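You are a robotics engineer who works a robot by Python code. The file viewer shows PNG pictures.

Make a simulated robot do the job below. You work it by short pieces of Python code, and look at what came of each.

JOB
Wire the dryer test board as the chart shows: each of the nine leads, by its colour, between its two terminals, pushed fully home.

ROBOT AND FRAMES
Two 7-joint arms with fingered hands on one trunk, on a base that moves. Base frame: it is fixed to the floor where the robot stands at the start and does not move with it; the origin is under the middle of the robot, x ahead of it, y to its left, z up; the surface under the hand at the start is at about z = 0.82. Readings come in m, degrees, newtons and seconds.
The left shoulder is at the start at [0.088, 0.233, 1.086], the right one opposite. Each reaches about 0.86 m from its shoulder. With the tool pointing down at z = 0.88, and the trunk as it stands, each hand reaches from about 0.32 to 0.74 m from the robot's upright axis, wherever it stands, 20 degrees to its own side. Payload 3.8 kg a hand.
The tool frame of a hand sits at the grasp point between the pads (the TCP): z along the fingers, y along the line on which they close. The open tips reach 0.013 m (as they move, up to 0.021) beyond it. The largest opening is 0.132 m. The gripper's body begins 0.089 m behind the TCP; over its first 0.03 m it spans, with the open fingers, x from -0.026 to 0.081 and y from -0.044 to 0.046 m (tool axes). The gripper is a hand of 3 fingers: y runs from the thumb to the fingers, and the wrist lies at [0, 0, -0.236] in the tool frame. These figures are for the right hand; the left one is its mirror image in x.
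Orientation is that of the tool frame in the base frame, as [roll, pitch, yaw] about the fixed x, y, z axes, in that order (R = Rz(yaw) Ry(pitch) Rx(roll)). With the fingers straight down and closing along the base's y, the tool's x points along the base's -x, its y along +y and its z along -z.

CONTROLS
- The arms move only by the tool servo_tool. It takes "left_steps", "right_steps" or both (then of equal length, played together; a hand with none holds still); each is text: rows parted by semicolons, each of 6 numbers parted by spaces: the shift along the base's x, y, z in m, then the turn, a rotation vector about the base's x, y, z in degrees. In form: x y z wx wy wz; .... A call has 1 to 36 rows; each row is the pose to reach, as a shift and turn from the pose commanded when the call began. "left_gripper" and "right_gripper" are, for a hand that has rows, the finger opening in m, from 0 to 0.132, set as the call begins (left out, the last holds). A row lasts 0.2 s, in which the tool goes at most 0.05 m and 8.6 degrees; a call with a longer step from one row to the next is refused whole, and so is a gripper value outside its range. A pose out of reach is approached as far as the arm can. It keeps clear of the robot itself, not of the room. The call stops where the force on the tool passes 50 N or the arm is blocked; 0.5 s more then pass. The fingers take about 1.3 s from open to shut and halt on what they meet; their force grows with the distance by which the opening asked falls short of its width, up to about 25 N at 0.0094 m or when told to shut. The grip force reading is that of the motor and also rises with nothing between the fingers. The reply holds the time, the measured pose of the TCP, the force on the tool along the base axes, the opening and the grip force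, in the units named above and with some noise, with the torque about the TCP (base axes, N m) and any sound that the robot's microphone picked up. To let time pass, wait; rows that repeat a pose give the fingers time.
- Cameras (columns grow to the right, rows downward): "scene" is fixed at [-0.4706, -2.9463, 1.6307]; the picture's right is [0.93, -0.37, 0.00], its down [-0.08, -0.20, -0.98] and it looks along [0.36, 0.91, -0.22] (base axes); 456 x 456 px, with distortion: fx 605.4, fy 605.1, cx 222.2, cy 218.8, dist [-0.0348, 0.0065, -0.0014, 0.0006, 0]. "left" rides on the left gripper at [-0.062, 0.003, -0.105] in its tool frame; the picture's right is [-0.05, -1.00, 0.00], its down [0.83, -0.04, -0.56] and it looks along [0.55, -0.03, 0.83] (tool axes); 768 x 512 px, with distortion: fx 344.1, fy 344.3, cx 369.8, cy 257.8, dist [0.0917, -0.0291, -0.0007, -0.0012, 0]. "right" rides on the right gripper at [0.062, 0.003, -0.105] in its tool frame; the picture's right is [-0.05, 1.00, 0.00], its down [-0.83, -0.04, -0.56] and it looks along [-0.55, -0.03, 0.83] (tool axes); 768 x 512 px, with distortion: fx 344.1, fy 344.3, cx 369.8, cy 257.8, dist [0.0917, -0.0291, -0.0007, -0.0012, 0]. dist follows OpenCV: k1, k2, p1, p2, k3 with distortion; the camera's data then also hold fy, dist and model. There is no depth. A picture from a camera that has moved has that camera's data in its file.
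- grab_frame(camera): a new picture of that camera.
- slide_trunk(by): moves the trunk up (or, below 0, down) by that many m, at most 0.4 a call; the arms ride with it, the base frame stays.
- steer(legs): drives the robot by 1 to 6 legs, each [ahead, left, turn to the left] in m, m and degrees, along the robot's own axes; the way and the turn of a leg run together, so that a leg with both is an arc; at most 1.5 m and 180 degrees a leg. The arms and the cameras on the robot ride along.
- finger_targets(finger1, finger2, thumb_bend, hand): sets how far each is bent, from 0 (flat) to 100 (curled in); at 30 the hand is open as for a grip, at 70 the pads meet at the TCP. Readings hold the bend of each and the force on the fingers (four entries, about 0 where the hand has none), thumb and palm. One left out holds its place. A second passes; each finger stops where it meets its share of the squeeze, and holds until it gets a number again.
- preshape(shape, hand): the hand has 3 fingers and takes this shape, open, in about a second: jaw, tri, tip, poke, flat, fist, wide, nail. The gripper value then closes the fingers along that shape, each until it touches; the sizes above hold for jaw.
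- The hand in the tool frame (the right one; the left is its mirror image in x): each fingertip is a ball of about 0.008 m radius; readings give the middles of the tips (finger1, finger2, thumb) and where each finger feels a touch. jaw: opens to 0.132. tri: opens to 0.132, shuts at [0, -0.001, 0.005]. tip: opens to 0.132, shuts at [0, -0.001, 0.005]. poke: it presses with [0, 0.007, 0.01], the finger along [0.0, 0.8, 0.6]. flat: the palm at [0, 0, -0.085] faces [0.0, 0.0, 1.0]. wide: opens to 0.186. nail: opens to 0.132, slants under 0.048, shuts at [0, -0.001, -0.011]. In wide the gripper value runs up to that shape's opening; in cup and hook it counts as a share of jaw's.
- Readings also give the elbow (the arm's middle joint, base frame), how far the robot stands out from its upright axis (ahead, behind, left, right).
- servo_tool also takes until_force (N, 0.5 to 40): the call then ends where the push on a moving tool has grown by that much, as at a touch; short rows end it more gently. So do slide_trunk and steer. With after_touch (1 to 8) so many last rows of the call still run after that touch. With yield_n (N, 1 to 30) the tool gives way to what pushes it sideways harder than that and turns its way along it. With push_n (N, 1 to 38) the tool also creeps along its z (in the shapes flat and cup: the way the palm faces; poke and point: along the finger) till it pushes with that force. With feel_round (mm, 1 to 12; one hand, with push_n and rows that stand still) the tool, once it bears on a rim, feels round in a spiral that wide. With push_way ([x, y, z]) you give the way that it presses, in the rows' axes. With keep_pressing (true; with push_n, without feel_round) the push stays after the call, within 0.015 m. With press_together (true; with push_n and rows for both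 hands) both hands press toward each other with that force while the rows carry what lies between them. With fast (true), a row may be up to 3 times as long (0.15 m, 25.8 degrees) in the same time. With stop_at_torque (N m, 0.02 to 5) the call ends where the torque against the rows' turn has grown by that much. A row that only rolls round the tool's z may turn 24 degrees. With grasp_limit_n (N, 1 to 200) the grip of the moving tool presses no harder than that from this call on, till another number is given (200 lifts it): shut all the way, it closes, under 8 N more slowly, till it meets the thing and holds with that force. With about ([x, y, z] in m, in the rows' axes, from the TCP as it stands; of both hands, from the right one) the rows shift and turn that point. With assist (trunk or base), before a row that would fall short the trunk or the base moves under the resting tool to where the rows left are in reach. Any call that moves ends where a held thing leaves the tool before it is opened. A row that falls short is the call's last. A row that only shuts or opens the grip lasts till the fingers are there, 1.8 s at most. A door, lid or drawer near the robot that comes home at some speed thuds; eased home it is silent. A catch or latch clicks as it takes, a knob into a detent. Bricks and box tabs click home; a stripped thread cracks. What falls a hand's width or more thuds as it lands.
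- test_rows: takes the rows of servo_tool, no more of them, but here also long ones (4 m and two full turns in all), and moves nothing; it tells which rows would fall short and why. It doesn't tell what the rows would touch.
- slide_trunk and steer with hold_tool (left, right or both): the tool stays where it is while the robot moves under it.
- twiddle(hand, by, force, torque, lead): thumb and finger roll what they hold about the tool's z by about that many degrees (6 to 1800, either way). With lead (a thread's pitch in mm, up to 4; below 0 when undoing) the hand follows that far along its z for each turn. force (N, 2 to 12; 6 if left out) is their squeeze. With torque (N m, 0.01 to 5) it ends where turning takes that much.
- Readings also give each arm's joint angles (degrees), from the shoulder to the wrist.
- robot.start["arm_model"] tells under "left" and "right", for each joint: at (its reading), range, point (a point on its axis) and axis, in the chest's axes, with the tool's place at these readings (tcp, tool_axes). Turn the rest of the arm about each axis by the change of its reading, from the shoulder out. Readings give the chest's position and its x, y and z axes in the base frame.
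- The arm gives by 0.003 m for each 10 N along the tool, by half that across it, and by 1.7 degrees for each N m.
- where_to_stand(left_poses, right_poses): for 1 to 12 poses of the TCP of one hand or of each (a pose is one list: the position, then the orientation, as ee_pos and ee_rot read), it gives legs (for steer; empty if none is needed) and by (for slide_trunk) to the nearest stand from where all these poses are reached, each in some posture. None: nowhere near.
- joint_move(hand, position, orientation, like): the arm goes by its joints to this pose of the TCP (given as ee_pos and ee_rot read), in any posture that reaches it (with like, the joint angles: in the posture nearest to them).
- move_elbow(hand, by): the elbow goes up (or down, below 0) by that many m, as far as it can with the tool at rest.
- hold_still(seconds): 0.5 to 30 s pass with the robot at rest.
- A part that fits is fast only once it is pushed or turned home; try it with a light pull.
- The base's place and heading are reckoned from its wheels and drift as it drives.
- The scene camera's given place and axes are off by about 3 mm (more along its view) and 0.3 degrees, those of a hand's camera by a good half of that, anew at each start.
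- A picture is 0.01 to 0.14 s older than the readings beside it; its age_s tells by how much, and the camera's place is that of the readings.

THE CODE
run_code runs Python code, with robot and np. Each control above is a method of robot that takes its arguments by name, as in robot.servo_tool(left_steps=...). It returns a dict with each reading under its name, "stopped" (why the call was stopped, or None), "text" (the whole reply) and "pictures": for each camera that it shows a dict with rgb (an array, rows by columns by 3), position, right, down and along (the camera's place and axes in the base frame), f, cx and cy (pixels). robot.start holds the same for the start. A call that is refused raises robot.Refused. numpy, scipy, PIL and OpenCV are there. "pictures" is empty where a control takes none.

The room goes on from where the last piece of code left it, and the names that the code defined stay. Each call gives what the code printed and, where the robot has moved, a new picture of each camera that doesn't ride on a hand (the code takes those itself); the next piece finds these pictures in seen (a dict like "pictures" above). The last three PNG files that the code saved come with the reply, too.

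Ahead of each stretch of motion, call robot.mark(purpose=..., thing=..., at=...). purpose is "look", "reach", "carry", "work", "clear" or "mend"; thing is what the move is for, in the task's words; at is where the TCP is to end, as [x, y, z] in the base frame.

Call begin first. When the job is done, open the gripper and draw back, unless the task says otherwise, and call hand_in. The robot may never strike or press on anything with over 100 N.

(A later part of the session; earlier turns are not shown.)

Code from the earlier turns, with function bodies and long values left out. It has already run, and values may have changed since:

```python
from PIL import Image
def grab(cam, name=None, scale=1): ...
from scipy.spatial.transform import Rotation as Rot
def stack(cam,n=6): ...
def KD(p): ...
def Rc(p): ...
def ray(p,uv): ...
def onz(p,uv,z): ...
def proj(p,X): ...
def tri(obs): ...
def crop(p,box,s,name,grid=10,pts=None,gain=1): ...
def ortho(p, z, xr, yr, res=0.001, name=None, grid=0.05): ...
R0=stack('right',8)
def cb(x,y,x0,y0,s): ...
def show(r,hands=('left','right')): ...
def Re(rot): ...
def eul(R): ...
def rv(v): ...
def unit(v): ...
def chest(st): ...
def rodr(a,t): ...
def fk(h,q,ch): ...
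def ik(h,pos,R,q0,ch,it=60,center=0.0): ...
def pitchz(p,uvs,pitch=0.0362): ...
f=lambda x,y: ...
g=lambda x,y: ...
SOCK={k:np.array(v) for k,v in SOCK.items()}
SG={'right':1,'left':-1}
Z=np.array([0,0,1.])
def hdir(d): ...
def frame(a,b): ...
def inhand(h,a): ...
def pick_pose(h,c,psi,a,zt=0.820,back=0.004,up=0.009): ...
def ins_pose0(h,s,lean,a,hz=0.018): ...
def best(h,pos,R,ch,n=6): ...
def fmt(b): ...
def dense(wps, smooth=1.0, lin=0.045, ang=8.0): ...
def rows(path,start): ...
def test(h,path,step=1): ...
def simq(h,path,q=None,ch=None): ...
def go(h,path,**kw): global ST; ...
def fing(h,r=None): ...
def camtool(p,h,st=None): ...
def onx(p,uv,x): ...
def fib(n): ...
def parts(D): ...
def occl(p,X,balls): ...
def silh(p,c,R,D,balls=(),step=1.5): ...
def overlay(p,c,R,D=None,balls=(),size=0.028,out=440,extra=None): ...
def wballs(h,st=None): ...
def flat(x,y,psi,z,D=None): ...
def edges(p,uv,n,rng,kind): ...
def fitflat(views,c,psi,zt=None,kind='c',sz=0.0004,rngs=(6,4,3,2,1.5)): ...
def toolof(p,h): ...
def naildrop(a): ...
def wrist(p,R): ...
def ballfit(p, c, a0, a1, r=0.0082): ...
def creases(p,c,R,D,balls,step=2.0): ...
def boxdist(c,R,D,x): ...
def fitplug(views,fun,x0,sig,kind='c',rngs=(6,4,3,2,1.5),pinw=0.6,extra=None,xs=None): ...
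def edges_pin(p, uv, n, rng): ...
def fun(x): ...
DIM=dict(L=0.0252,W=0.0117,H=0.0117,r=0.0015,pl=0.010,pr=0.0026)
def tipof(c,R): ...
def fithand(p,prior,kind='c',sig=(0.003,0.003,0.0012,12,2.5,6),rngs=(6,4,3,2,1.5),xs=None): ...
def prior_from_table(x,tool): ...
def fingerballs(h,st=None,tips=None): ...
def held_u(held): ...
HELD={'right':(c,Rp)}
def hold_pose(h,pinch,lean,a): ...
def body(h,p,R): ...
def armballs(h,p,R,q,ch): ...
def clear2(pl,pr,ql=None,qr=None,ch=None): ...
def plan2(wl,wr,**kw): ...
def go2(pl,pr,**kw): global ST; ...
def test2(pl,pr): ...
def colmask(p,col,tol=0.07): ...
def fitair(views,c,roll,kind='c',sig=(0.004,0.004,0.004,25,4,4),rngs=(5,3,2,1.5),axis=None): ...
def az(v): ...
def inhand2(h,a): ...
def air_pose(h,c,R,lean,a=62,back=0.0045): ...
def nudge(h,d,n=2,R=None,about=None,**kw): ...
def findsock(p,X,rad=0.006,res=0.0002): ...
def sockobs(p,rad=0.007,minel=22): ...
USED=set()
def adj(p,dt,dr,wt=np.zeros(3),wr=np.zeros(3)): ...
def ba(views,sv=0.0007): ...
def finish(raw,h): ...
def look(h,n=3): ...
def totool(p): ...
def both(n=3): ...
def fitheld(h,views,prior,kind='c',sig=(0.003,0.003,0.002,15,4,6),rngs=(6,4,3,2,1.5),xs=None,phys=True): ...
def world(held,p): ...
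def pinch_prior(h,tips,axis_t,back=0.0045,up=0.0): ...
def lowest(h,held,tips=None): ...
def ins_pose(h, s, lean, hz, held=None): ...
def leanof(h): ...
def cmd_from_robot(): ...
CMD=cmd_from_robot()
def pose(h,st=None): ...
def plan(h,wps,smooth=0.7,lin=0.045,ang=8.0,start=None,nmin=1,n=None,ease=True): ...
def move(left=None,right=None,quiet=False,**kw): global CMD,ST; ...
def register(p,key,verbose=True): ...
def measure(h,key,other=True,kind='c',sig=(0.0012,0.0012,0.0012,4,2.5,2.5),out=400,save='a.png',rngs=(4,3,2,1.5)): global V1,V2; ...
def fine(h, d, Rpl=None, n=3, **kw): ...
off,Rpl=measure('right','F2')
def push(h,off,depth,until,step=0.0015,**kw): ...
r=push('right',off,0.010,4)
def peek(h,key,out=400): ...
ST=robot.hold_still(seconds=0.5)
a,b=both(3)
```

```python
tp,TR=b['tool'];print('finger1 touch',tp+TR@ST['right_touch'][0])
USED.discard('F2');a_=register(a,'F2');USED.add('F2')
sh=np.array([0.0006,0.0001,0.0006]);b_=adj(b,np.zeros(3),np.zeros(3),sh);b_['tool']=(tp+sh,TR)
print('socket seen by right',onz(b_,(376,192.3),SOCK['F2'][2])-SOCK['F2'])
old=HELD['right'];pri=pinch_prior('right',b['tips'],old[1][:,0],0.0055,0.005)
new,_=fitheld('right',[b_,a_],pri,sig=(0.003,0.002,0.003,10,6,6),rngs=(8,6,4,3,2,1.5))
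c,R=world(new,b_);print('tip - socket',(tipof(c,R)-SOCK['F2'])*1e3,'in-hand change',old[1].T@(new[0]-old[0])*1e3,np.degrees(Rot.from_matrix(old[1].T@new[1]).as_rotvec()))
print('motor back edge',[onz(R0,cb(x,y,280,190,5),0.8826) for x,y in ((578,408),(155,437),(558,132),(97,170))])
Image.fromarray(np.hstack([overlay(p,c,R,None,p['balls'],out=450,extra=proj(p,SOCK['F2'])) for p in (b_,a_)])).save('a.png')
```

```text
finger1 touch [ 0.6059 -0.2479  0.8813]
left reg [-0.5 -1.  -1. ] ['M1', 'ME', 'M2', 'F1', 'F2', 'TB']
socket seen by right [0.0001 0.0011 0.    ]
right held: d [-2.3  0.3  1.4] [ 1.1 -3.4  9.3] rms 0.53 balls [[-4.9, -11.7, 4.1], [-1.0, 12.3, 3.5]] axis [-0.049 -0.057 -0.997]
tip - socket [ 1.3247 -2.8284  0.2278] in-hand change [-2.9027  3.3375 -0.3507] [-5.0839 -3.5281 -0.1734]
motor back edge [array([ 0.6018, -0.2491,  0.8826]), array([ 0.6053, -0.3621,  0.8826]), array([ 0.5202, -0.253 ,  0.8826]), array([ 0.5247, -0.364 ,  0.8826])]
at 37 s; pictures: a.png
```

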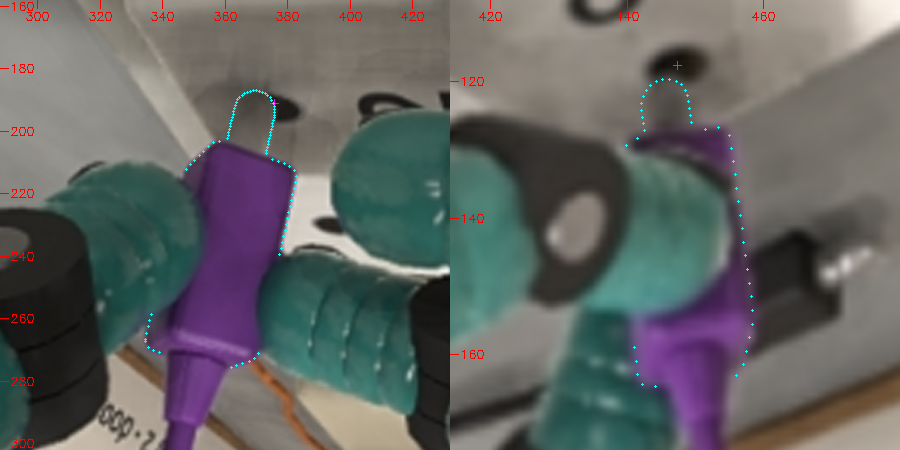

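```python
HELD['right']=new
BOX={'heater':(0.42,0.499,0.016,0.095,0.867),'coil':(0.48,0.495,0.02,0.092,0.879),'mains':(0.432,0.481,-0.184,-0.067,0.8586),'door':(0.43,0.474,-0.291,-0.211,0.8585),'ground':(0.435,0.477,-0.368,-0.323,0.8522),'motor':(0.519,0.606,-0.364,-0.249,0.8826),'shaft':(0.555,0.57,-0.385,-0.36,0.862),'fuse':(0.642,0.687,-0.239,-0.159,0.8542),'timer':(0.598,0.688,-0.138,-0.021,0.8727),'knob':(0.663,0.688,-0.09,-0.066,0.889),'thermo':(0.572,0.618,0.029,0.107,0.861),'board':(0.402,0.72,-0.387,0.143,0.832),'table':(0.35,0.94,-0.70,0.52,0.822)}
PLUGGED=set()
def handballs(h,tips=None):
    tips=np.array(ST[h+'_fingertips']) if tips is None else np.array(tips);o=[];s=SG[h]
    for i,t in enumerate(tips):
        sg=-1 if i==2 else 1;nm=('f1','f2','th')[i]
        if t[2]<-0.008: d=t+[0,sg*0.0201,-0.0076];p=np.array([t[0],sg*(0.0365+abs(t[1])),-0.047]);nl=t+[0,-sg*0.006,0.007]
        else: d=t+[0,sg*0.0125,-0.0177];p=np.array([t[0],sg*(0.037+0.5*abs(t[1])),-0.043]);nl=t+[0,sg*0.001,0.008]
        b=np.array([t[0],sg*0.03,-0.088])
        o+=[(nl,0.0045,nm+'nail')]
        for (a_,ra),(b_,rb),n in (((t,0.0083),(d,0.0115),3),((d,0.0115),(p,0.0145),4),((p,0.0145),(b,0.014),4)):
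            for k in np.arange(n)/n:o.append((a_+(b_-a_)*k,ra+(rb-ra)*k,nm))
    for y in(-0.022,0,0.022):
        for z in(-0.108,-0.125):o.append((np.array([0,y,z]),0.03,'palm'))
    o+=[(np.array([s*0.062,0.003,-0.108]),0.021,'cam'),(np.array([s*0.04,0,-0.125]),0.014,'cam'),(np.array([0,0,-0.17]),0.036,'wrist'),(np.array([0,0,-0.236]),0.042,'wrist')]
    return np.array([x[0] for x in o]),np.array([x[1] for x in o]),[x[2] for x in o]
def envclear(h,p,R,tips=None,skip=(),top=2):
    C,r,nm=handballs(h,tips);W=p+C@R.T;out=[]
    bx=dict(BOX)
    for k in PLUGGED: s=SOCK[k];bx['plug'+k]=(s[0]-.0075,s[0]+.0075,s[1]-.0075,s[1]+.0075,s[2]+0.033)
    for k,(x0,x1,y0,y1,z1) in bx.items():
        if k in skip:continue
        q=np.c_[np.maximum(x0-W[:,0],W[:,0]-x1),np.maximum(y0-W[:,1],W[:,1]-y1),W[:,2]-z1]
        d=np.linalg.norm(np.maximum(q,0),axis=1)+np.minimum(q.max(1),0)-r;i=d.argmin();out.append((round(float(d[i])*1e3,1),k,nm[i]))
    n=np.array([-np.cos(np.radians(15)),0,np.sin(np.radians(15))]);dy=np.maximum(0,np.maximum(-0.425-W[:,1],W[:,1]-0.16));dn=(W-np.c_[0.793-0.0325*(W[:,1]+0.13),W[:,1],0.822+0*dy])@n
    d=np.hypot(np.maximum(dn,0),dy)+np.where(dy==0,np.minimum(dn,0),0)-r;i=d.argmin();out.append((round(float(d[i])*1e3,1),'chart',nm[i]))
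    return sorted(out)[:top]
def pathclear(h,path,**kw): return min(envclear(h,p,R,**kw)[0]+(i,) for i,(p,R) in enumerate(path))
print('now',envclear('right',*b_['tool']))
for lr in (-100,-118,-135,-145,-160): print(lr,envclear('right',*ins_pose('right',SOCK['F2'],lr,-0.010),top=3))
ph,Rh=ins_pose('right',SOCK['F2'],-145,0.005);p0,Rq=pose('right');pl0,Rl0=pose('left')
pl,pr=plan2([(pl0+[0,0.035,0.0],Rl0)],[(p0+[0,0,0.007],Rq),(ph+[0,0,0.003],Rh),(ph,Rh)],smooth=0.15,lin=0.012)
print(len(pl),clear2(pl,pr),simq('right',pr),pathclear('right',pr))
```

```text
now [(-3.1, 'motor', 'f1'), (12.7, 'fuse', 'f1')]
-100 [(-4.3, 'motor', 'f1'), (0.7, 'fuse', 'f1nail'), (20.3, 'board', 'f1')]
-118 [(-15.7, 'motor', 'f1'), (-0.2, 'fuse', 'f1'), (20.3, 'board', 'f1')]
-135 [(0.3, 'motor', 'f1'), (0.6, 'fuse', 'f1'), (20.3, 'board', 'f1')]
-145 [(0.6, 'fuse', 'f1'), (2.1, 'motor', 'cam'), (20.3, 'board', 'f1')]
-160 [(0.6, 'fuse', 'f1'), (2.1, 'motor', 'cam'), (20.3, 'board', 'f1')]
7 [0.071 0.067 0.064 0.061 0.058 0.058 0.059] {'q': array([ 100.,   80.,  -77.,   98.,   87.,  -37., -100.]), 'err': np.float64(0.0), 'margin': 16, 'endm': 46, 'dq': 15, 'elbow': array([ 0.29, -0.49,  1.1 ])} (0.3, 'motor', 'f1', 0)
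at 37 s; pictures: none, as the robot has not moved
```

```python
USED.discard('F2')
ph,Rh=ins_pose('right',SOCK['F2'],-141,0.005)
pl,pr=plan2([(pl0+[0,0.03,0.0],Rl0)],[(p0+[0.001,0,0.007],Rq),(ph+[0,0,0.002],Rh),(ph,Rh)],smooth=0.15,lin=0.012)
robot.mark(purpose='mend',thing='purple lead, lift off the rim of fuse 2 and line up again',at=[float(v) for v in ph])
r=move(pl,pr);fing('right');fing('left')
HELD['right']=pinch_prior('right',np.array(ST['right_fingertips']),HELD['right'][1][:,0],0.003,0.004)
off,Rpl=measure('right','F2',sig=(0.003,0.002,0.002,10,4,5),rngs=(8,6,4,3,2,1.5),out=500)
```

```text
t 38.6 left [ 0.5488 -0.1486  0.9937] err [ 0.8  0.5 -0.5] 0.4 deg F [0.2, 0.2, -0.6] ff 13.1 13.2 q [ 124   36  -72   97 -108   66  137]
t 38.6 right [ 0.6621 -0.2235  0.882 ] err [-1.  -2.1  0.2] 0.3 deg F [-0.3, -0.3, -0.3] ff 9.7 9.7 q [ 114   80  -97   96  103  -29 -113]
right tips mm [[11.7, 15.0, -10.0], [-12.5, 5.1, 2.4], [0.2, -15.7, 3.5]] bend [71.0, 72.0, 65.0] ff [0.1, 9.7, 0.0, 0.1, 9.7, 0.0] gap 0.0205 F [-0.3, -0.3, -0.3]
left tips mm [[-11.2, 17.8, -10.7], [12.6, 18.7, 7.3], [-0.4, -0.7, 0.6]] bend [69.0, 63.0, 74.0] ff [0.1, 13.1, 0.1, 0.0, 13.2, 0.0] gap 0.0099 F [0.2, 0.2, -0.6]
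right reg [ 0.8 -0.4  0.3] ['F2']
left reg [ 0.6 -0.2 -1.8] ['G', 'M1', 'ME', 'M2', 'F1', 'F2', 'TC', 'TB']
right held: d [-0.1  0.4  0.8] [ 0.7 -0.3  8.7] rms 0.44 balls [[-4.8, -12.0, 3.4], [-1.1, 12.1, 3.1]] axis [-0.013  0.009 -1.   ]
tip - socket mm [-0.98 -0.66  5.32] tilt 0.9 seen-cmd [-0.3 -0.4  0.3]
at 39 s; pictures: scene, a.png
```

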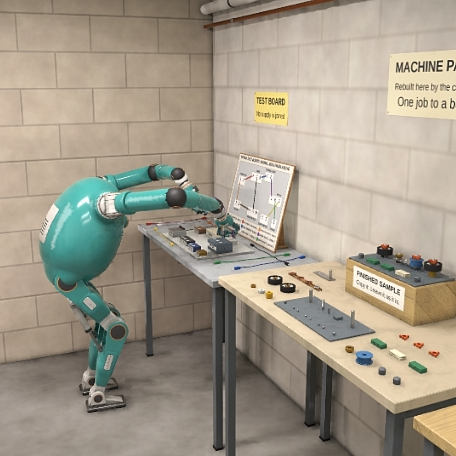

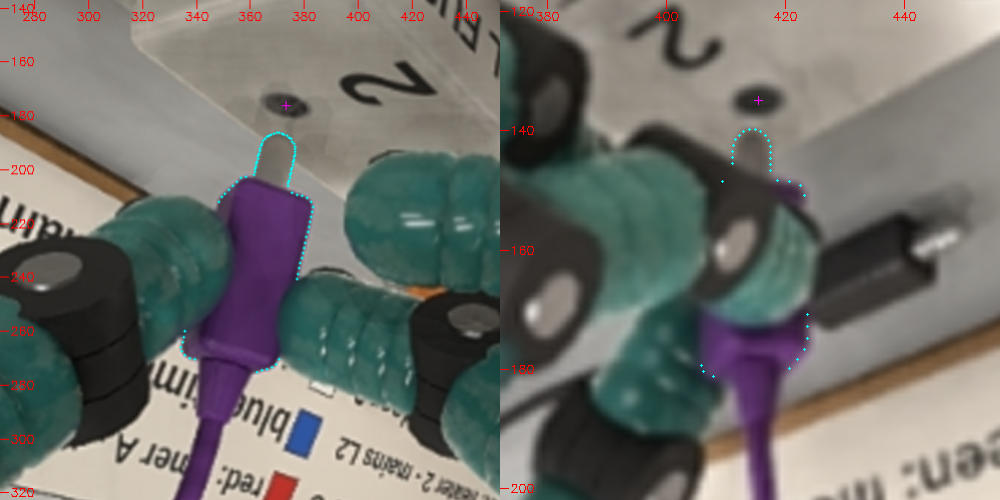

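```python
robot.mark(purpose='work',thing='purple lead, push into fuse 2',at=[float(v) for v in ins_pose('right',SOCK['F2'],-141,-0.010)[0]])
# keep using a socket that the pin partly hides: remember the last registration shift
def measure2(h,key,kind='c',sig=(0.0012,0.0012,0.0012,4,2.5,2.5),out=400,rngs=(4,3,2,1.5),save='a.png'):
    USED.add(key);return measure(h,key,kind=kind,sig=sig,out=out,rngs=rngs,save=save)
r=fine('right',-off+[0,0,0.0018])
off,Rpl=measure('right','F2',out=500,sig=(0.0006,0.0006,0.0006,3,1.5,1.5))
```

```text
t 39.3 right [ 0.6648 -0.2203  0.8789] err [0.8 0.4 0.6] 0.4 deg F [-0.3, -0.1, 0.2] ff 9.7 9.7 q [ 114   80  -97   95  103  -29 -114]
right reg [ 0.2 -0.3 -0.2] ['F2']
left reg [ 0.3  0.  -1.6] ['G', 'M1', 'ME', 'M2', 'F1', 'F2', 'TC', 'TB']
right held: d [ 0.3 -0.3 -1. ] [ 0.8 -0.9  0.3] rms 0.51 balls [[-5.1, -11.7, 4.6], [-1.3, 12.4, 3.9]] axis [-0.024 -0.006 -1.   ]
tip - socket mm [0.55 1.01 1.64] tilt 1.4 seen-cmd [-0.2  0.1  0.5]
at 39 s; pictures: scene, a.png
```

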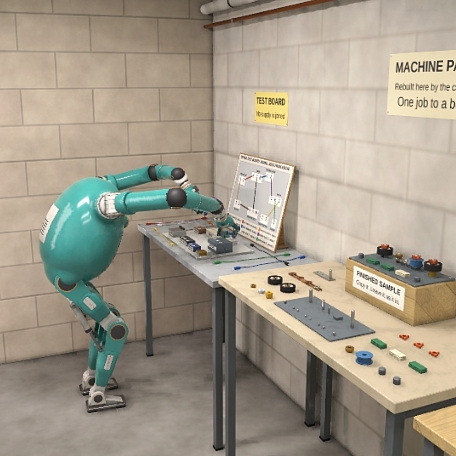

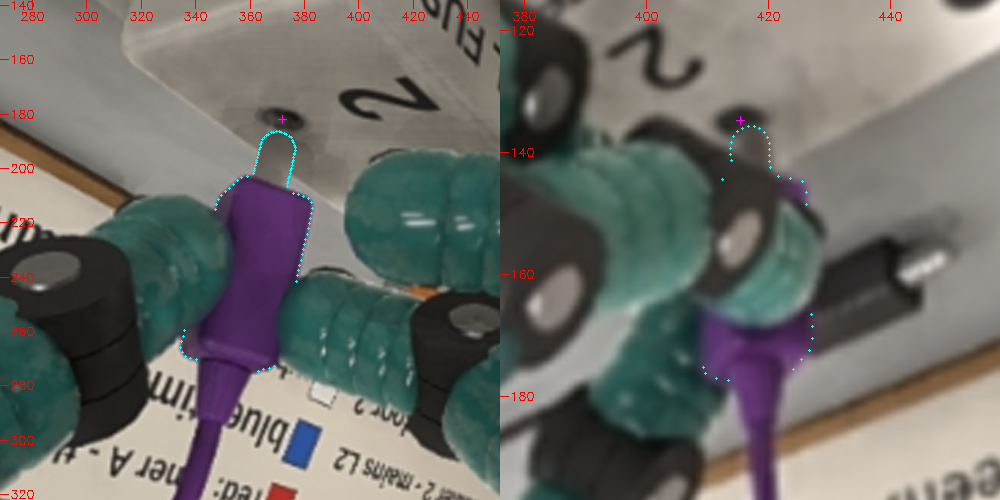

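```python
def step(h,d,n=3,hold=2,**kw):
    p0,R0_=pose(h);d=np.array(d,float);path=[]
    for i in range(1,n+1): path.append((p0+np.r_[d[:2],d[2]*(i-0.5*(i<n))/n],R0_))
    return move(**{h:path+[path[-1]]*hold},**kw)
def peek(h,key,out=450,n=2):
    a,b=both(n);own,oth=(a,b) if h=='left' else (b,a)
    c,R=world(HELD[h],own);print('rigid tip - socket',((tipof(c,R)-SOCK[key])*1e3).round(1),'seen-cmd',((own['tool'][0]-CMD[h][0])*1e3).round(1))
    Image.fromarray(np.hstack([overlay(p,c,R,None,p['balls'],size=0.028,out=out,extra=proj(p,SOCK[key])) for p in (own,oth) if 0<proj(p,c)[0]<768 and 0<proj(p,c)[1]<512])).save('a.png');return own,oth
r=step('right',[-0.0004,-0.0008,-0.0035]);fing('right')
own,oth=peek('right','F2',500)
```

```text
t 40.4 right [ 0.6648 -0.2214  0.8755] err [1.2 0.1 0.7] 0.3 deg F [-0.1, -0.1, 2.1] ff 10.0 10.0 q [ 113   80  -97   95  103  -29 -114]
right tips mm [[11.7, 15.0, -10.0], [-12.5, 5.1, 2.4], [0.2, -15.7, 3.5]] bend [71.0, 72.0, 65.0] ff [0.1, 10.0, 0.0, 0.1, 10.0, 0.1] gap 0.0205 F [-0.1, -0.1, 2.1]
rigid tip - socket [ 0.5  0.9 -1.5] seen-cmd [0.2 0.7 0.8]
at 40 s; pictures: scene, a.png
```

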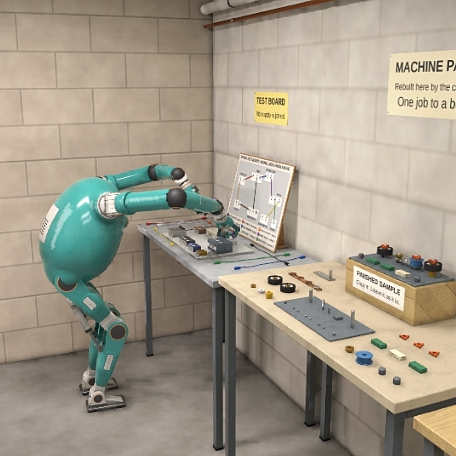

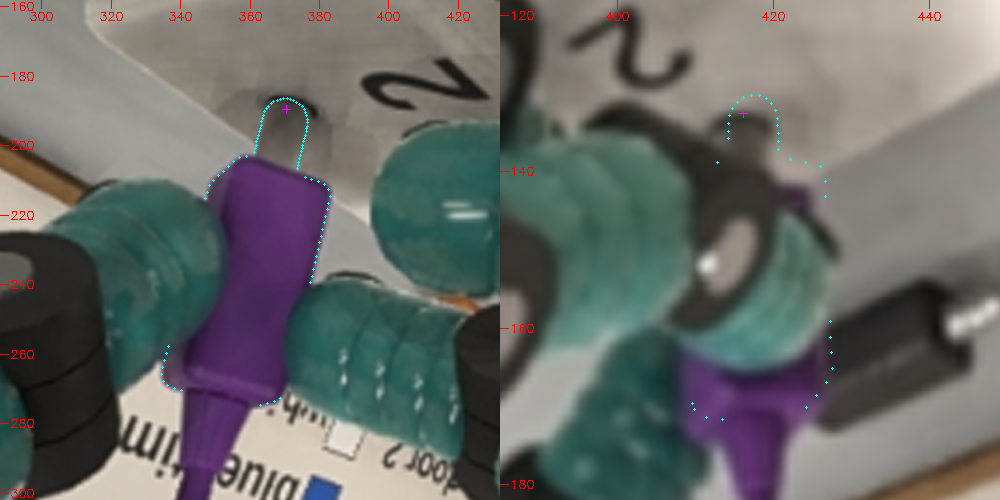

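```python
rt=own['right'].copy();rt[2]=0;rt=unit(rt);print(rt)
r=step('right',rt*0.0008+[0,0,-0.0015]);fing('right');print(r['right_ft_torque'],r.get('right_touch'))
own,oth=peek('right','F2',500)
Image.fromarray(np.hstack([crop(own,(345,172,400,227),9,None),crop(oth,(402,122,432,152),16.5,None)])).save('b.png')
```

```text
[-0.7913  0.6115  0.    ]
t 41.5 right [ 0.6638 -0.2217  0.8734] err [ 0.8 -0.7  0.1] 0.3 deg F [0.2, -1.4, 2.8] ff 10.4 10.6 q [ 113   80  -97   95  103  -28 -114]
right tips mm [[11.7, 15.0, -10.0], [-12.5, 5.1, 2.4], [0.2, -15.7, 3.5]] bend [71.0, 72.0, 65.0] ff [0.1, 10.4, 0.0, 0.2, 10.6, 0.1] gap 0.0205 F [0.2, -1.4, 2.8]
[0.0, 0.0, 0.03] [None, [-0.009, 0.001, 0.002], [-0.0029, -0.0092, 0.0032]]
rigid tip - socket [-0.3 -1.  -2.8] seen-cmd [-0.1 -1.6  1. ]
at 42 s; pictures: scene, a.png, b.png
```

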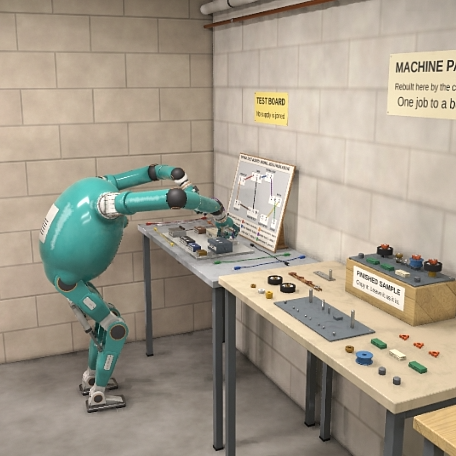

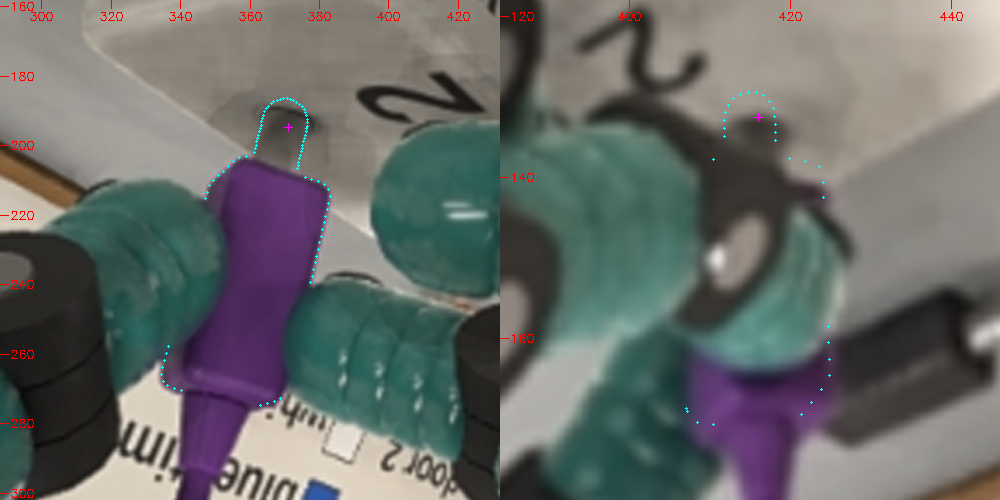

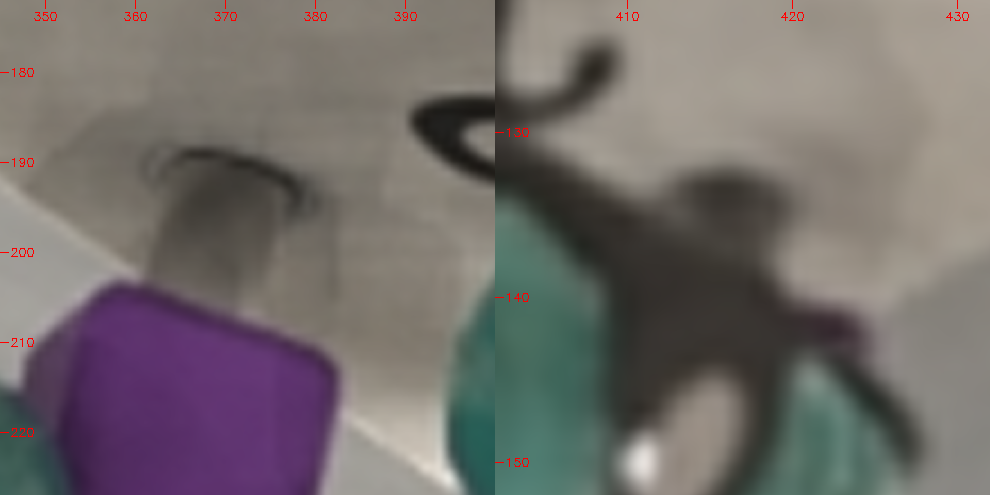

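```python
for i in range(2):
    F=np.array(ST['right_force']);lat=np.clip(F[:2]*0.0002,-0.0005,0.0005)
    r=step('right',np.r_[lat,-0.002],n=2);fing('right')
    if np.abs(np.array(r['right_fingertips'])[1:]-[[-0.0125,0.0051,0.0024],[0.0002,-0.0157,0.0035]]).max()>0.002:break
own,oth=peek('right','F2',500)
```

```text
t 42.4 right [ 0.6637 -0.222   0.8735] err [ 0.7 -0.7  2.2] 0.4 deg F [-0.7, -1.6, 3.7] ff 10.4 11.1 q [ 113   80  -97   95  102  -28 -113]
right tips mm [[11.7, 15.0, -10.0], [-12.5, 5.1, 2.4], [0.2, -15.7, 3.5]] bend [71.0, 72.0, 65.0] ff [0.0, 10.4, 0.1, 0.0, 11.1, 0.1] gap 0.0205 F [-0.7, -1.6, 3.7]
t 43.3 right [ 0.6648 -0.2217  0.8728] err [ 1.9 -0.1  3.5] 0.4 deg F [-0.6, -1.0, 5.4] ff 11.0 11.4 q [ 113   80  -97   95  102  -28 -113]
right tips mm [[11.7, 15.0, -10.0], [-12.5, 5.1, 2.4], [0.2, -15.7, 3.5]] bend [71.0, 72.0, 65.0] ff [0.0, 11.0, 0.0, 0.0, 11.4, 0.0] gap 0.0205 F [-0.6, -1.0, 5.4]
rigid tip - socket [ 0.2  0.2 -4.6] seen-cmd [0.5 0.2 3.2]
at 43 s; pictures: scene, a.png
```

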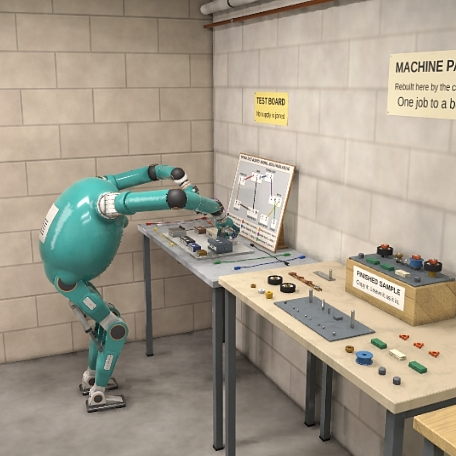

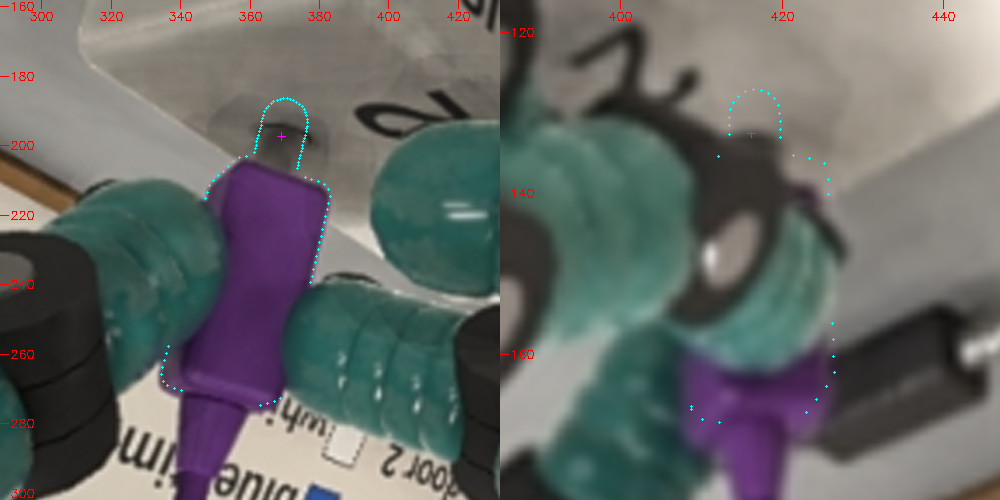

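```python
for i in range(3):
    F=np.array(ST['right_force']);lat=np.clip(F[:2]*0.0002,-0.0005,0.0005)
    r=step('right',np.r_[lat,-0.003],n=2);fing('right')
    if np.abs(np.array(r['right_fingertips'])[1:]-[[-0.0125,0.0051,0.0024],[0.0002,-0.0157,0.0035]]).max()>0.002 or r['right_force'][2]>13:break
own,oth=peek('right','F2',500)
```

```text
t 44.2 right [ 0.6642 -0.2225  0.8719] err [ 1.4 -0.7  5.6] 0.7 deg F [-0.7, -1.0, 6.6] ff 11.4 11.7 q [ 113   80  -97   95  102  -28 -113]
right tips mm [[11.7, 15.0, -10.0], [-12.5, 5.1, 2.4], [0.2, -15.7, 3.5]] bend [71.0, 72.0, 65.0] ff [0.0, 11.4, 0.0, 0.1, 11.7, 0.1] gap 0.0206 F [-0.7, -1.0, 6.6]
t 45.1 right [ 0.6645 -0.2218  0.8708] err [1.9 0.2 7.5] 0.8 deg F [-1.6, -2.3, 10.5] ff 12.0 12.0 q [ 112   80  -97   95  102  -27 -113]
right tips mm [[11.7, 15.0, -10.0], [-10.7, 3.9, 2.1], [0.2, -15.7, 3.5]] bend [71.0, 72.0, 64.0] ff [0.0, 12.0, 0.1, 0.1, 12.0, 0.1] gap 0.0207 F [-1.6, -2.3, 10.5]
t 46.0 right [ 0.663  -0.2217  0.8695] err [0.7 0.8 9.2] 0.8 deg F [-1.5, -1.4, 12.3] ff 12.5 12.2 q [ 112   80  -97   95  102  -27 -113]
right tips mm [[11.7, 15.0, -10.0], [-12.0, 3.9, 0.9], [0.2, -15.7, 3.5]] bend [71.0, 73.0, 64.0] ff [0.0, 12.5, 0.0, 0.0, 12.2, 0.0] gap 0.0207 F [-1.5, -1.4, 12.3]
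rigid tip - socket [ 0.4  0.1 -7.9] seen-cmd [1.1 0.8 8.8]
at 46 s; pictures: scene, a.png
```

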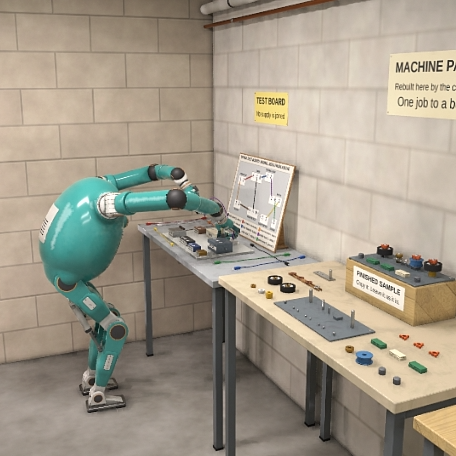

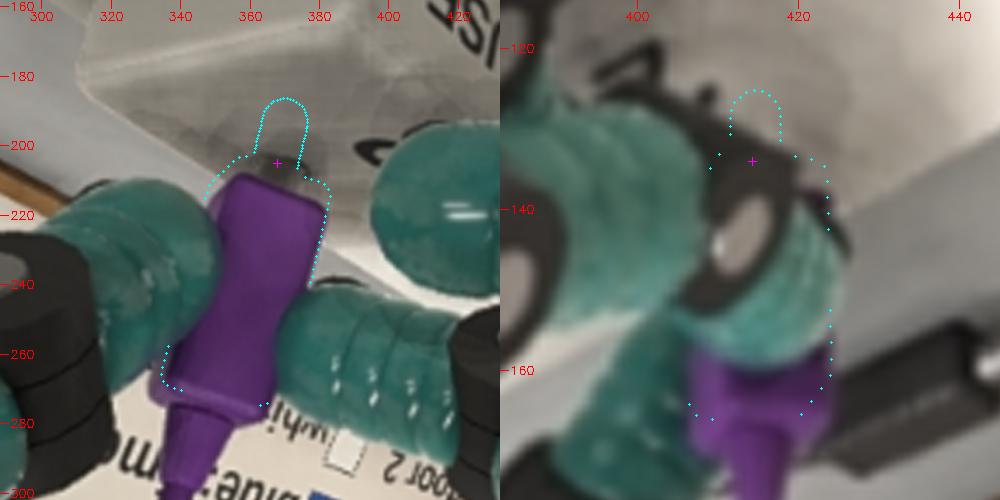

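```python
for i in range(2):
    F=np.array(ST['right_force']);lat=np.clip(F[:2]*0.0002,-0.0005,0.0005)
    r=step('right',np.r_[lat,-0.003],n=2);fing('right');print(r.get('right_touch'))
    if r['right_force'][2]<F[2]-1:break
own,oth=peek('right','F2',500)
```

```text
t 46.9 right [ 0.6634 -0.2234  0.8641] err [ 1.4 -0.7  6.8] 0.7 deg F [-1.1, -0.9, 9.5] ff 10.7 10.6 q [ 112   79  -97   95  102  -27 -113]
right tips mm [[11.6, 14.9, -10.7], [-11.6, 4.4, 2.4], [0.2, -15.7, 3.5]] bend [71.0, 72.0, 64.0] ff [2.6, 10.7, 0.0, 0.0, 10.6, 0.0] gap 0.0206 F [-1.1, -0.9, 9.5]
[[0.0161, 0.0115, -0.0025], [-0.0088, -0.001, 0.0013], [-0.0028, -0.0108, 0.0031]]
rigid tip - socket [ -0.7  -0.9 -12.1] seen-cmd [0.4 0.1 7.7]
at 47 s; pictures: scene, a.png
```

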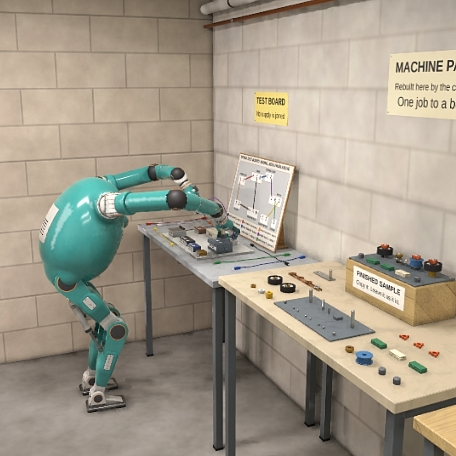

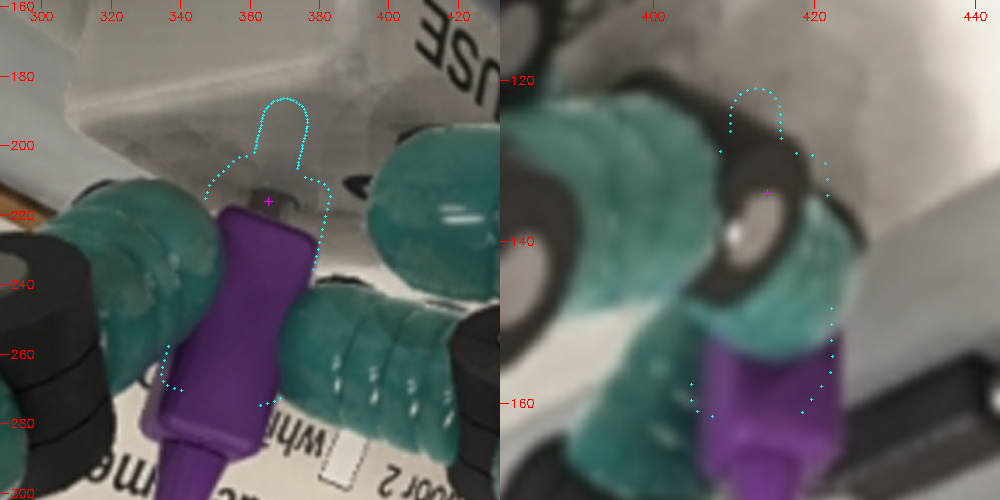

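```python
def fitseat(views,key,exposed,roll,kind='c',rngs=(6,4,3,2,1.5),sig=(0.003,20,5,5,0.0005,0.0005),save='a.png',out=420):
    # plug standing in its socket; returns the length of pin that shows
    R0_=frame(-Z,hdir(roll+90));s=SOCK[key]
    def F(x):
        R=R0_@rv([x[1],0,0])@rv([0,x[2],x[3]]);e=exposed+x[0]
        return s+[x[4],x[5],0]-R[:,0]*(e+DIM['L']/2),R,dict(DIM,pl=DIM['pr'])
    x,rms,sd=fitplug([(p,p['balls']) for p in views],F,np.zeros(6),sig,kind,rngs,pinw=0)
    c,R,D=F(x);print(key,'pin showing %.1f mm'%((exposed+x[0])*1e3),'axis',R[:,0].round(3),'roll %.0f'%az(R[:,2]),'xy',(x[4:]*1e3).round(1),'rms %.2f'%rms)
    if save:Image.fromarray(np.hstack([overlay(p,c,R,D,p['balls'],size=0.03,out=out,extra=proj(p,s)) for p in views])).save(save)
    return exposed+x[0],c,R
USED.add('F2');othr=register(oth,'F1')
c,R=world(HELD['right'],own);e,c,R=fitseat([own,othr],'F2',0.005,az(R[:,2]),out=500)
print('balls in plug',[(R.T@(own['tool'][0]+own['tool'][1]@t-c)*1e3).round(1) for t in own['tips']])
```

```text
left reg [-0.3 -1.3 -0.9] ['G', 'M1', 'ME', 'M2', 'F1', 'TC', 'TB']
F2 pin showing 4.2 mm axis [-0.031  0.063 -0.998] roll -147 xy [-0.6 -0.3] rms 0.51
balls in plug [array([ 9.7, -9.5, 32. ]), array([  2.1, -11.1,   4.5]), array([ 4.1, 12.1,  4.3])]
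at 47 s; pictures: a.png
```

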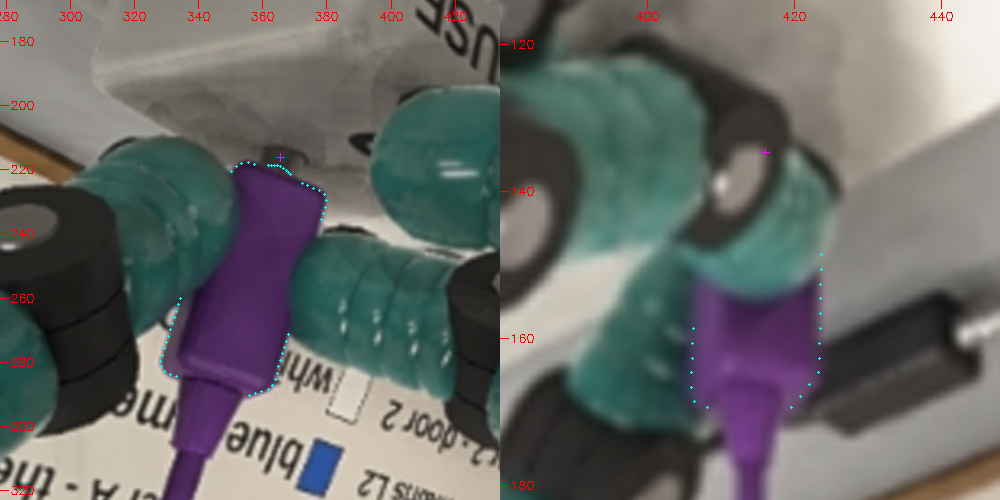

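```python
def tips_at(h,bf,bt):
    s=SG[h];t=np.array(ST[h+'_fingertips']);t[1]=[-s*0.0120,0.008+(70-bf)*0.00168,0.0052];t[2]=[0,-0.009-(70-bt)*0.00168,0.0042];return t
p0,Rq=pose('right')
r=move(right=[(p0+[0,0,0.004],Rq),(p0+[0,0,0.0075],Rq)])
ST=robot.finger_targets(finger2=66,thumb_bend=66,hand='right');fing('right')
own,oth=both(2);e,c,R=fitseat([own,register(oth,'F1')],'F2',0.004,-147,save='b.png')
tc=tips_at('right',71.3,71.3);mid=(tc[1]+tc[2])/2
want=SOCK['F2']+Z*(e+DIM['L']+0.0095)
tp,TR=own['tool'];d=want-(tp+TR@mid);print('shift',d*1e3)
p0,Rq=pose('right')
r=move(right=plan('right',[(p0+[0,0,0.008],Rq),(p0+d,Rq)],lin=0.012,smooth=0.3));
own,oth=both(2);print('mid - want',(own['tool'][0]+own['tool'][1]@mid-want)*1e3)
e,c,R=fitseat([own,register(oth,'F1')],'F2',e,-147,out=450)
```

```text
t 47.7 right [ 0.6635 -0.2219  0.865 ] err [1.5 0.8 0.2] 0.3 deg F [-0.1, 0.4, 2.4] ff 10.6 9.2 q [ 112   79  -96   95  102  -28 -114]
right tips mm [[12.2, 15.0, -9.7], [-11.5, 15.2, 4.6], [-0.5, -18.6, 2.1]] bend [71.0, 66.0, 62.0] ff [0.7, 0.0, 0.0, 0.0, 0.0, 0.0] gap 0.0236 F [-0.6, -0.4, 1.4]
no sockets
F2 pin showing 5.1 mm axis [-0.015  0.001 -1.   ] roll -147 xy [-0.1  0.1] rms 0.49
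shift [125.4563 -69.5019 -92.9873]
STOPPED stopped in row 8 (right hand): the force on the tool passed its limit at 52 N (the readings are from after the stop); the commanded pose is now the measured one
t 51.0 right [ 0.7068 -0.2371  0.8636] err [-80.7  55.1  91.8] 3.6 deg F [1.0, 0.6, 4.7] ff 7.4 0.0 q [ 105   73  -88   79  117  -35 -131]
mid - want [-125.9234   69.7648   93.0027]
no sockets
F2 pin showing 3.3 mm axis [-0.002 -0.092 -0.996] roll -132 xy [0.  0.4] rms 0.69
at 51 s; hardest force stop 52 N; pictures: scene, b.png, a.png
```

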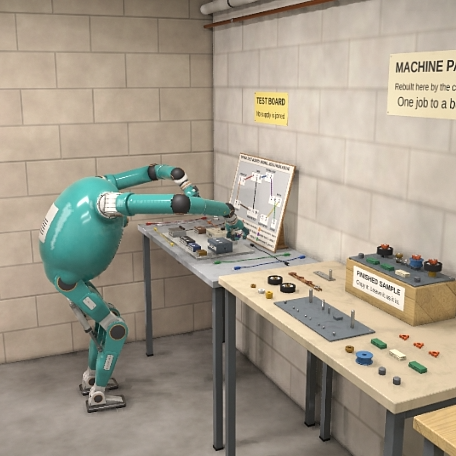

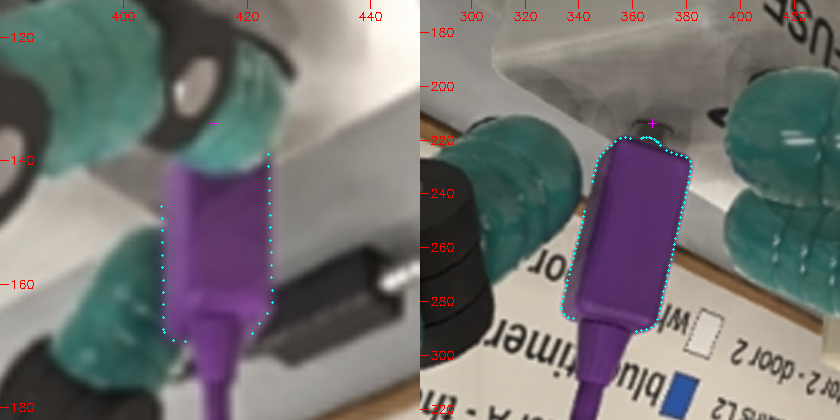

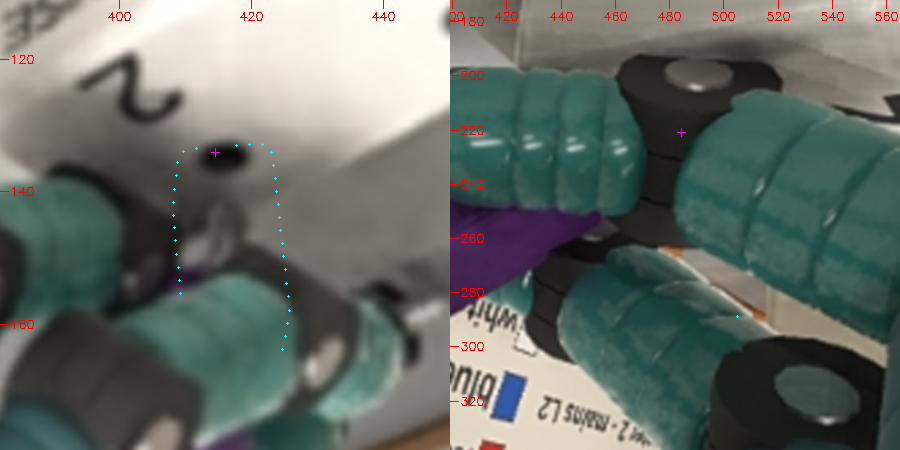

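```python
def views(h,n=2):
    a,b=both(n);return (a,b) if h=='left' else (b,a)
own,oth=views('right');fing('right');fing('left');print(ST.get('right_touch'),own['tool'][0],CMD['right'][0],eul(own['tool'][1]),eul(CMD['right'][1]));print(envclear('right',*own['tool'],top=4))
Image.fromarray(np.hstack([crop(p,(0,0,768,512),1,None,grid=50) for p in (oth,own)])).save('a.png')
Image.fromarray(np.hstack([crop(oth,(340,100,500,260),4,None,grid=20),crop(own,(280,140,540,400),640/260,None,grid=20)[:640]])).save('b.png')
```

```text
right tips mm [[12.8, 13.3, -13.5], [-12.4, 10.4, 3.1], [0.3, -16.3, 4.6]] bend [73.0, 70.0, 67.0] ff [13.2, 7.4, 0.1, 0.1, 0.0, 0.1] gap 0.0201 F [1.0, 0.6, 4.7]
left tips mm [[-11.2, 17.8, -10.7], [12.6, 18.7, 7.3], [0.5, 0.0, 0.6]] bend [69.0, 63.0, 74.0] ff [0.0, 13.3, 0.0, 0.0, 13.2, 0.0] gap 0.0099 F [-0.2, -1.0, -0.6]
[[0.0056, 0.0224, -0.0137], [-0.006, 0.0256, -0.0111], None] [ 0.7058 -0.2359  0.8638] [ 0.7077 -0.236   0.8592] [-165.422    41.0542 -115.7556] [-166.1   41.1 -116.3]
[(-1.2, 'fuse', 'f1'), (8.5, 'motor', 'cam'), (21.0, 'board', 'f1'), (31.0, 'table', 'f1')]
at 51 s; pictures: a.png, b.png
```

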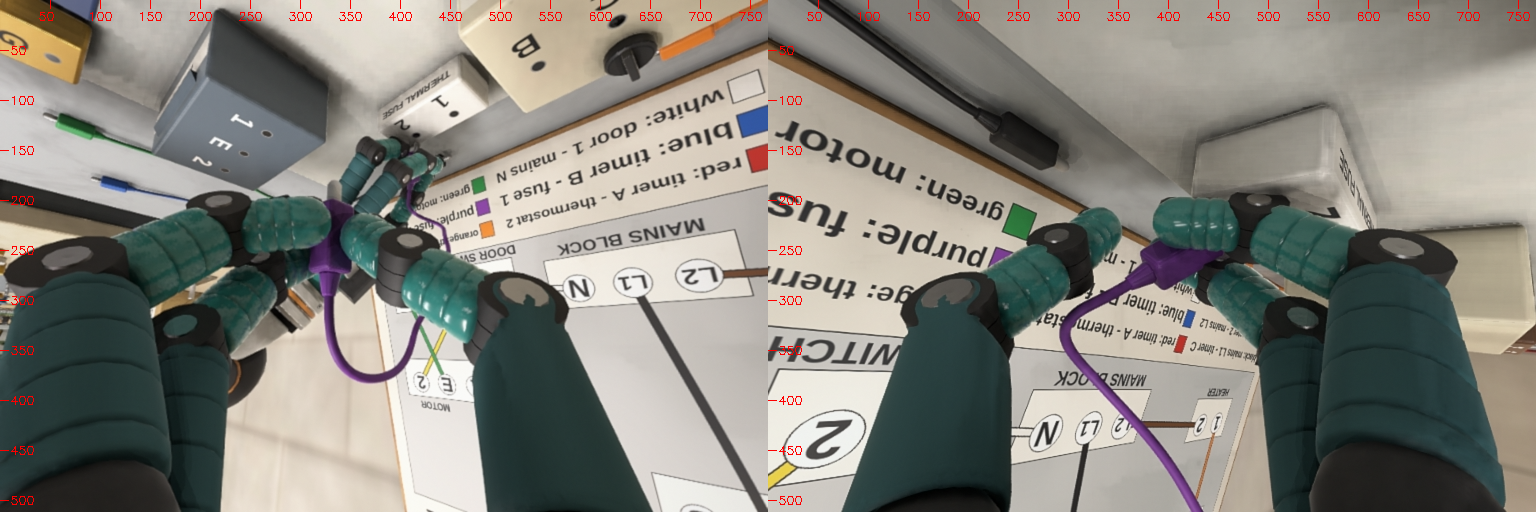

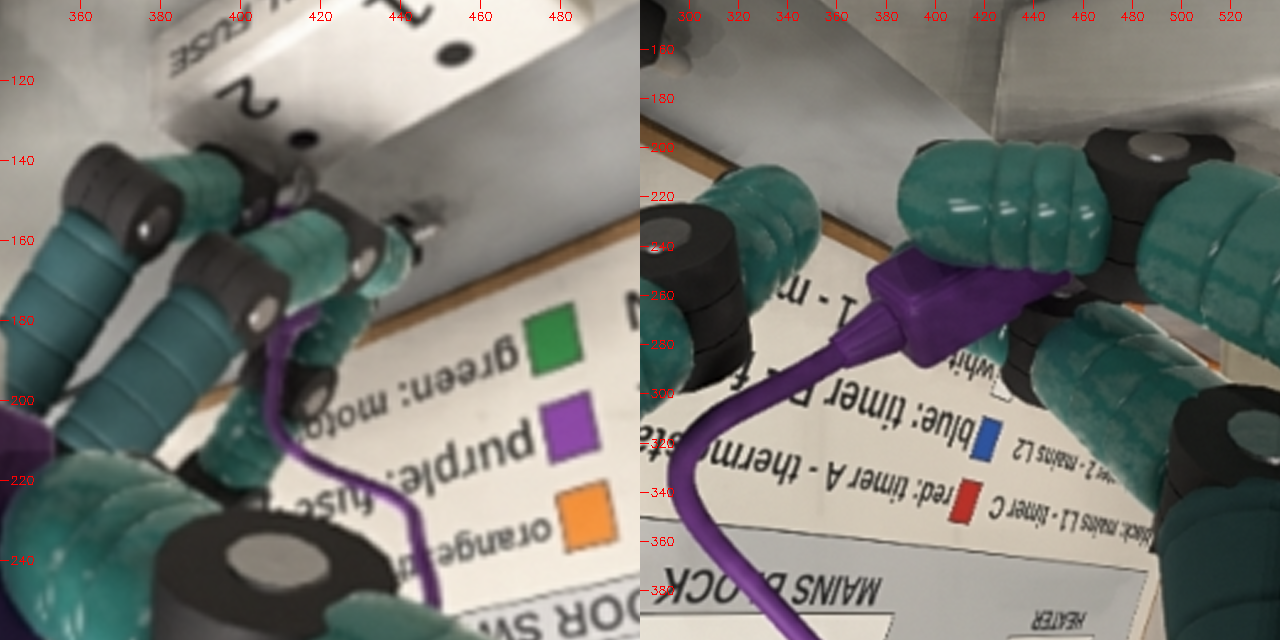

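```python
USED.discard('F2')
def hang_pose(h,pos,lean,tilt=16):
    # holding hand: upright plug pose, then stood up until the hand leans by tilt
    _,R=ins_pose(h,np.zeros(3),lean,0);z=R[:,2];ax=unit(np.cross(z,-Z));return np.array(pos,float),rv(ax*(np.degrees(np.arccos(-z[2]))-tilt))@R
def go(left=None,right=None,minclear=3.0,skip=(),tips=None,check=True,**kw):
    # guarded move: refuses paths that come close to the room or the other arm
    for h,p in (('left',left),('right',right)):
        if p is None:continue
        c=pathclear(h,p[1:] or p,skip=skip,tips=tips)
        assert c[0]>=minclear,(h,'too close',c)
    if check:
        n=len(left or right);cl=clear2(left or [pose('left')]*n,right or [pose('right')]*n).min();assert cl>0.01,('arms too close',cl)
    return move(left,right,**kw)
p0,Rq=pose('right');pH=hang_pose('left',[0.495,-0.085,1.215],130,17)
pl,pr=plan2([pH],[(p0+[0,0,0.05],Rq),([0.63,-0.19,0.945],Rq),([0.555,-0.15,0.945],Rq)],smooth=0.4,lin=0.03)
print(len(pl),simq('left',pl),simq('right',pr),clear2(pl,pr),test2(pl,pr),pathclear('right',pr),pathclear('right',pr[1:]),[round(np.linalg.norm(a[0]-b[0]),2) for a,b in zip(pl,pr)])
```

```text
11 {'q': array([152.,  33., -70.,  60., -67., 101., 107.]), 'err': np.float64(0.0), 'margin': 14, 'endm': 14, 'dq': 6, 'elbow': array([0.34, 0.2 , 1.29])} {'q': array([105.,  87., -72., 122.,  83., -45., -81.]), 'err': np.float64(0.0), 'margin': 22, 'endm': 22, 'dq': 7, 'elbow': array([ 0.26, -0.5 ,  1.14])} [0.11  0.117 0.113 0.109 0.108 0.111 0.12  0.127 0.134 0.138 0.14 ] every row is in reach (10.0, 'fuse', 'f1', 0) (34.7, 'motor', 'f1', 0) [np.float64(0.23), np.float64(0.24), np.float64(0.23), np.float64(0.23), np.float64(0.23), np.float64(0.24), np.float64(0.25), np.float64(0.26), np.float64(0.28), np.float64(0.28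), np.float64(0.28)]
at 51 s; pictures: scene
```

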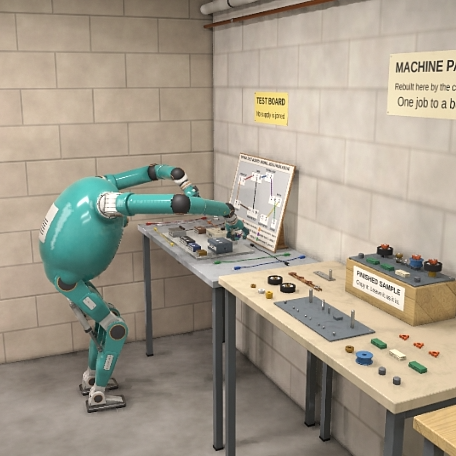

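```python
pl,pr=plan2([pH],[(p0+[0,0,0.05],Rq),([0.63,-0.19,0.955],Rq),([0.55,-0.15,0.96],Rq)],smooth=0.4,lin=0.03)
robot.mark(purpose='mend',thing='purple lead, free the wedged plug and let it hang',at=[0.55,-0.15,0.96])
r=go(pl,pr);fing('right')
ST=robot.finger_targets(finger2=42,thumb_bend=56,hand='right');fing('right');print(ST.get('right_touch'))
own,oth=views('right',1)
Image.fromarray(np.hstack([crop(p,(100,0,668,440),1.25,None,grid=50) for p in (oth,own)])).save('a.png')
```

```text
t 53.7 left [ 0.4953 -0.0848  1.2136] err [ 0.3  0.2 -1.4] 0.5 deg F [0.6, 0.2, 0.3] ff 13.7 13.6 q [148  31 -62  60 -74 104 108]
t 53.7 right [ 0.5489 -0.1495  0.9613] err [-1.1  0.5  1.3] 1.0 deg F [0.4, 0.3, 0.0] ff 8.0 0.0 q [126  89 -96 123  86 -38 -81]
['stops so far: 1, the hardest at 52 N']
right tips mm [[12.1, 12.9, -11.1], [-12.2, 10.2, 5.2], [0.3, -16.3, 4.6]] bend [72.0, 69.0, 67.0] ff [8.1, 8.0, 0.1, 0.0, 0.0, 0.0] gap 0.0201 F [0.4, 0.3, 0.0]
right tips mm [[11.6, 16.0, -10.0], [-12.5, 51.9, 5.2], [-0.1, -32.2, 4.5]] bend [70.0, 43.0, 56.0] ff [0.0, 0.0, 0.0, 0.1, 0.0, 0.0] gap 0.0364 F [-0.2, 0.2, -0.4]
None
at 56 s; pictures: scene, a.png
```

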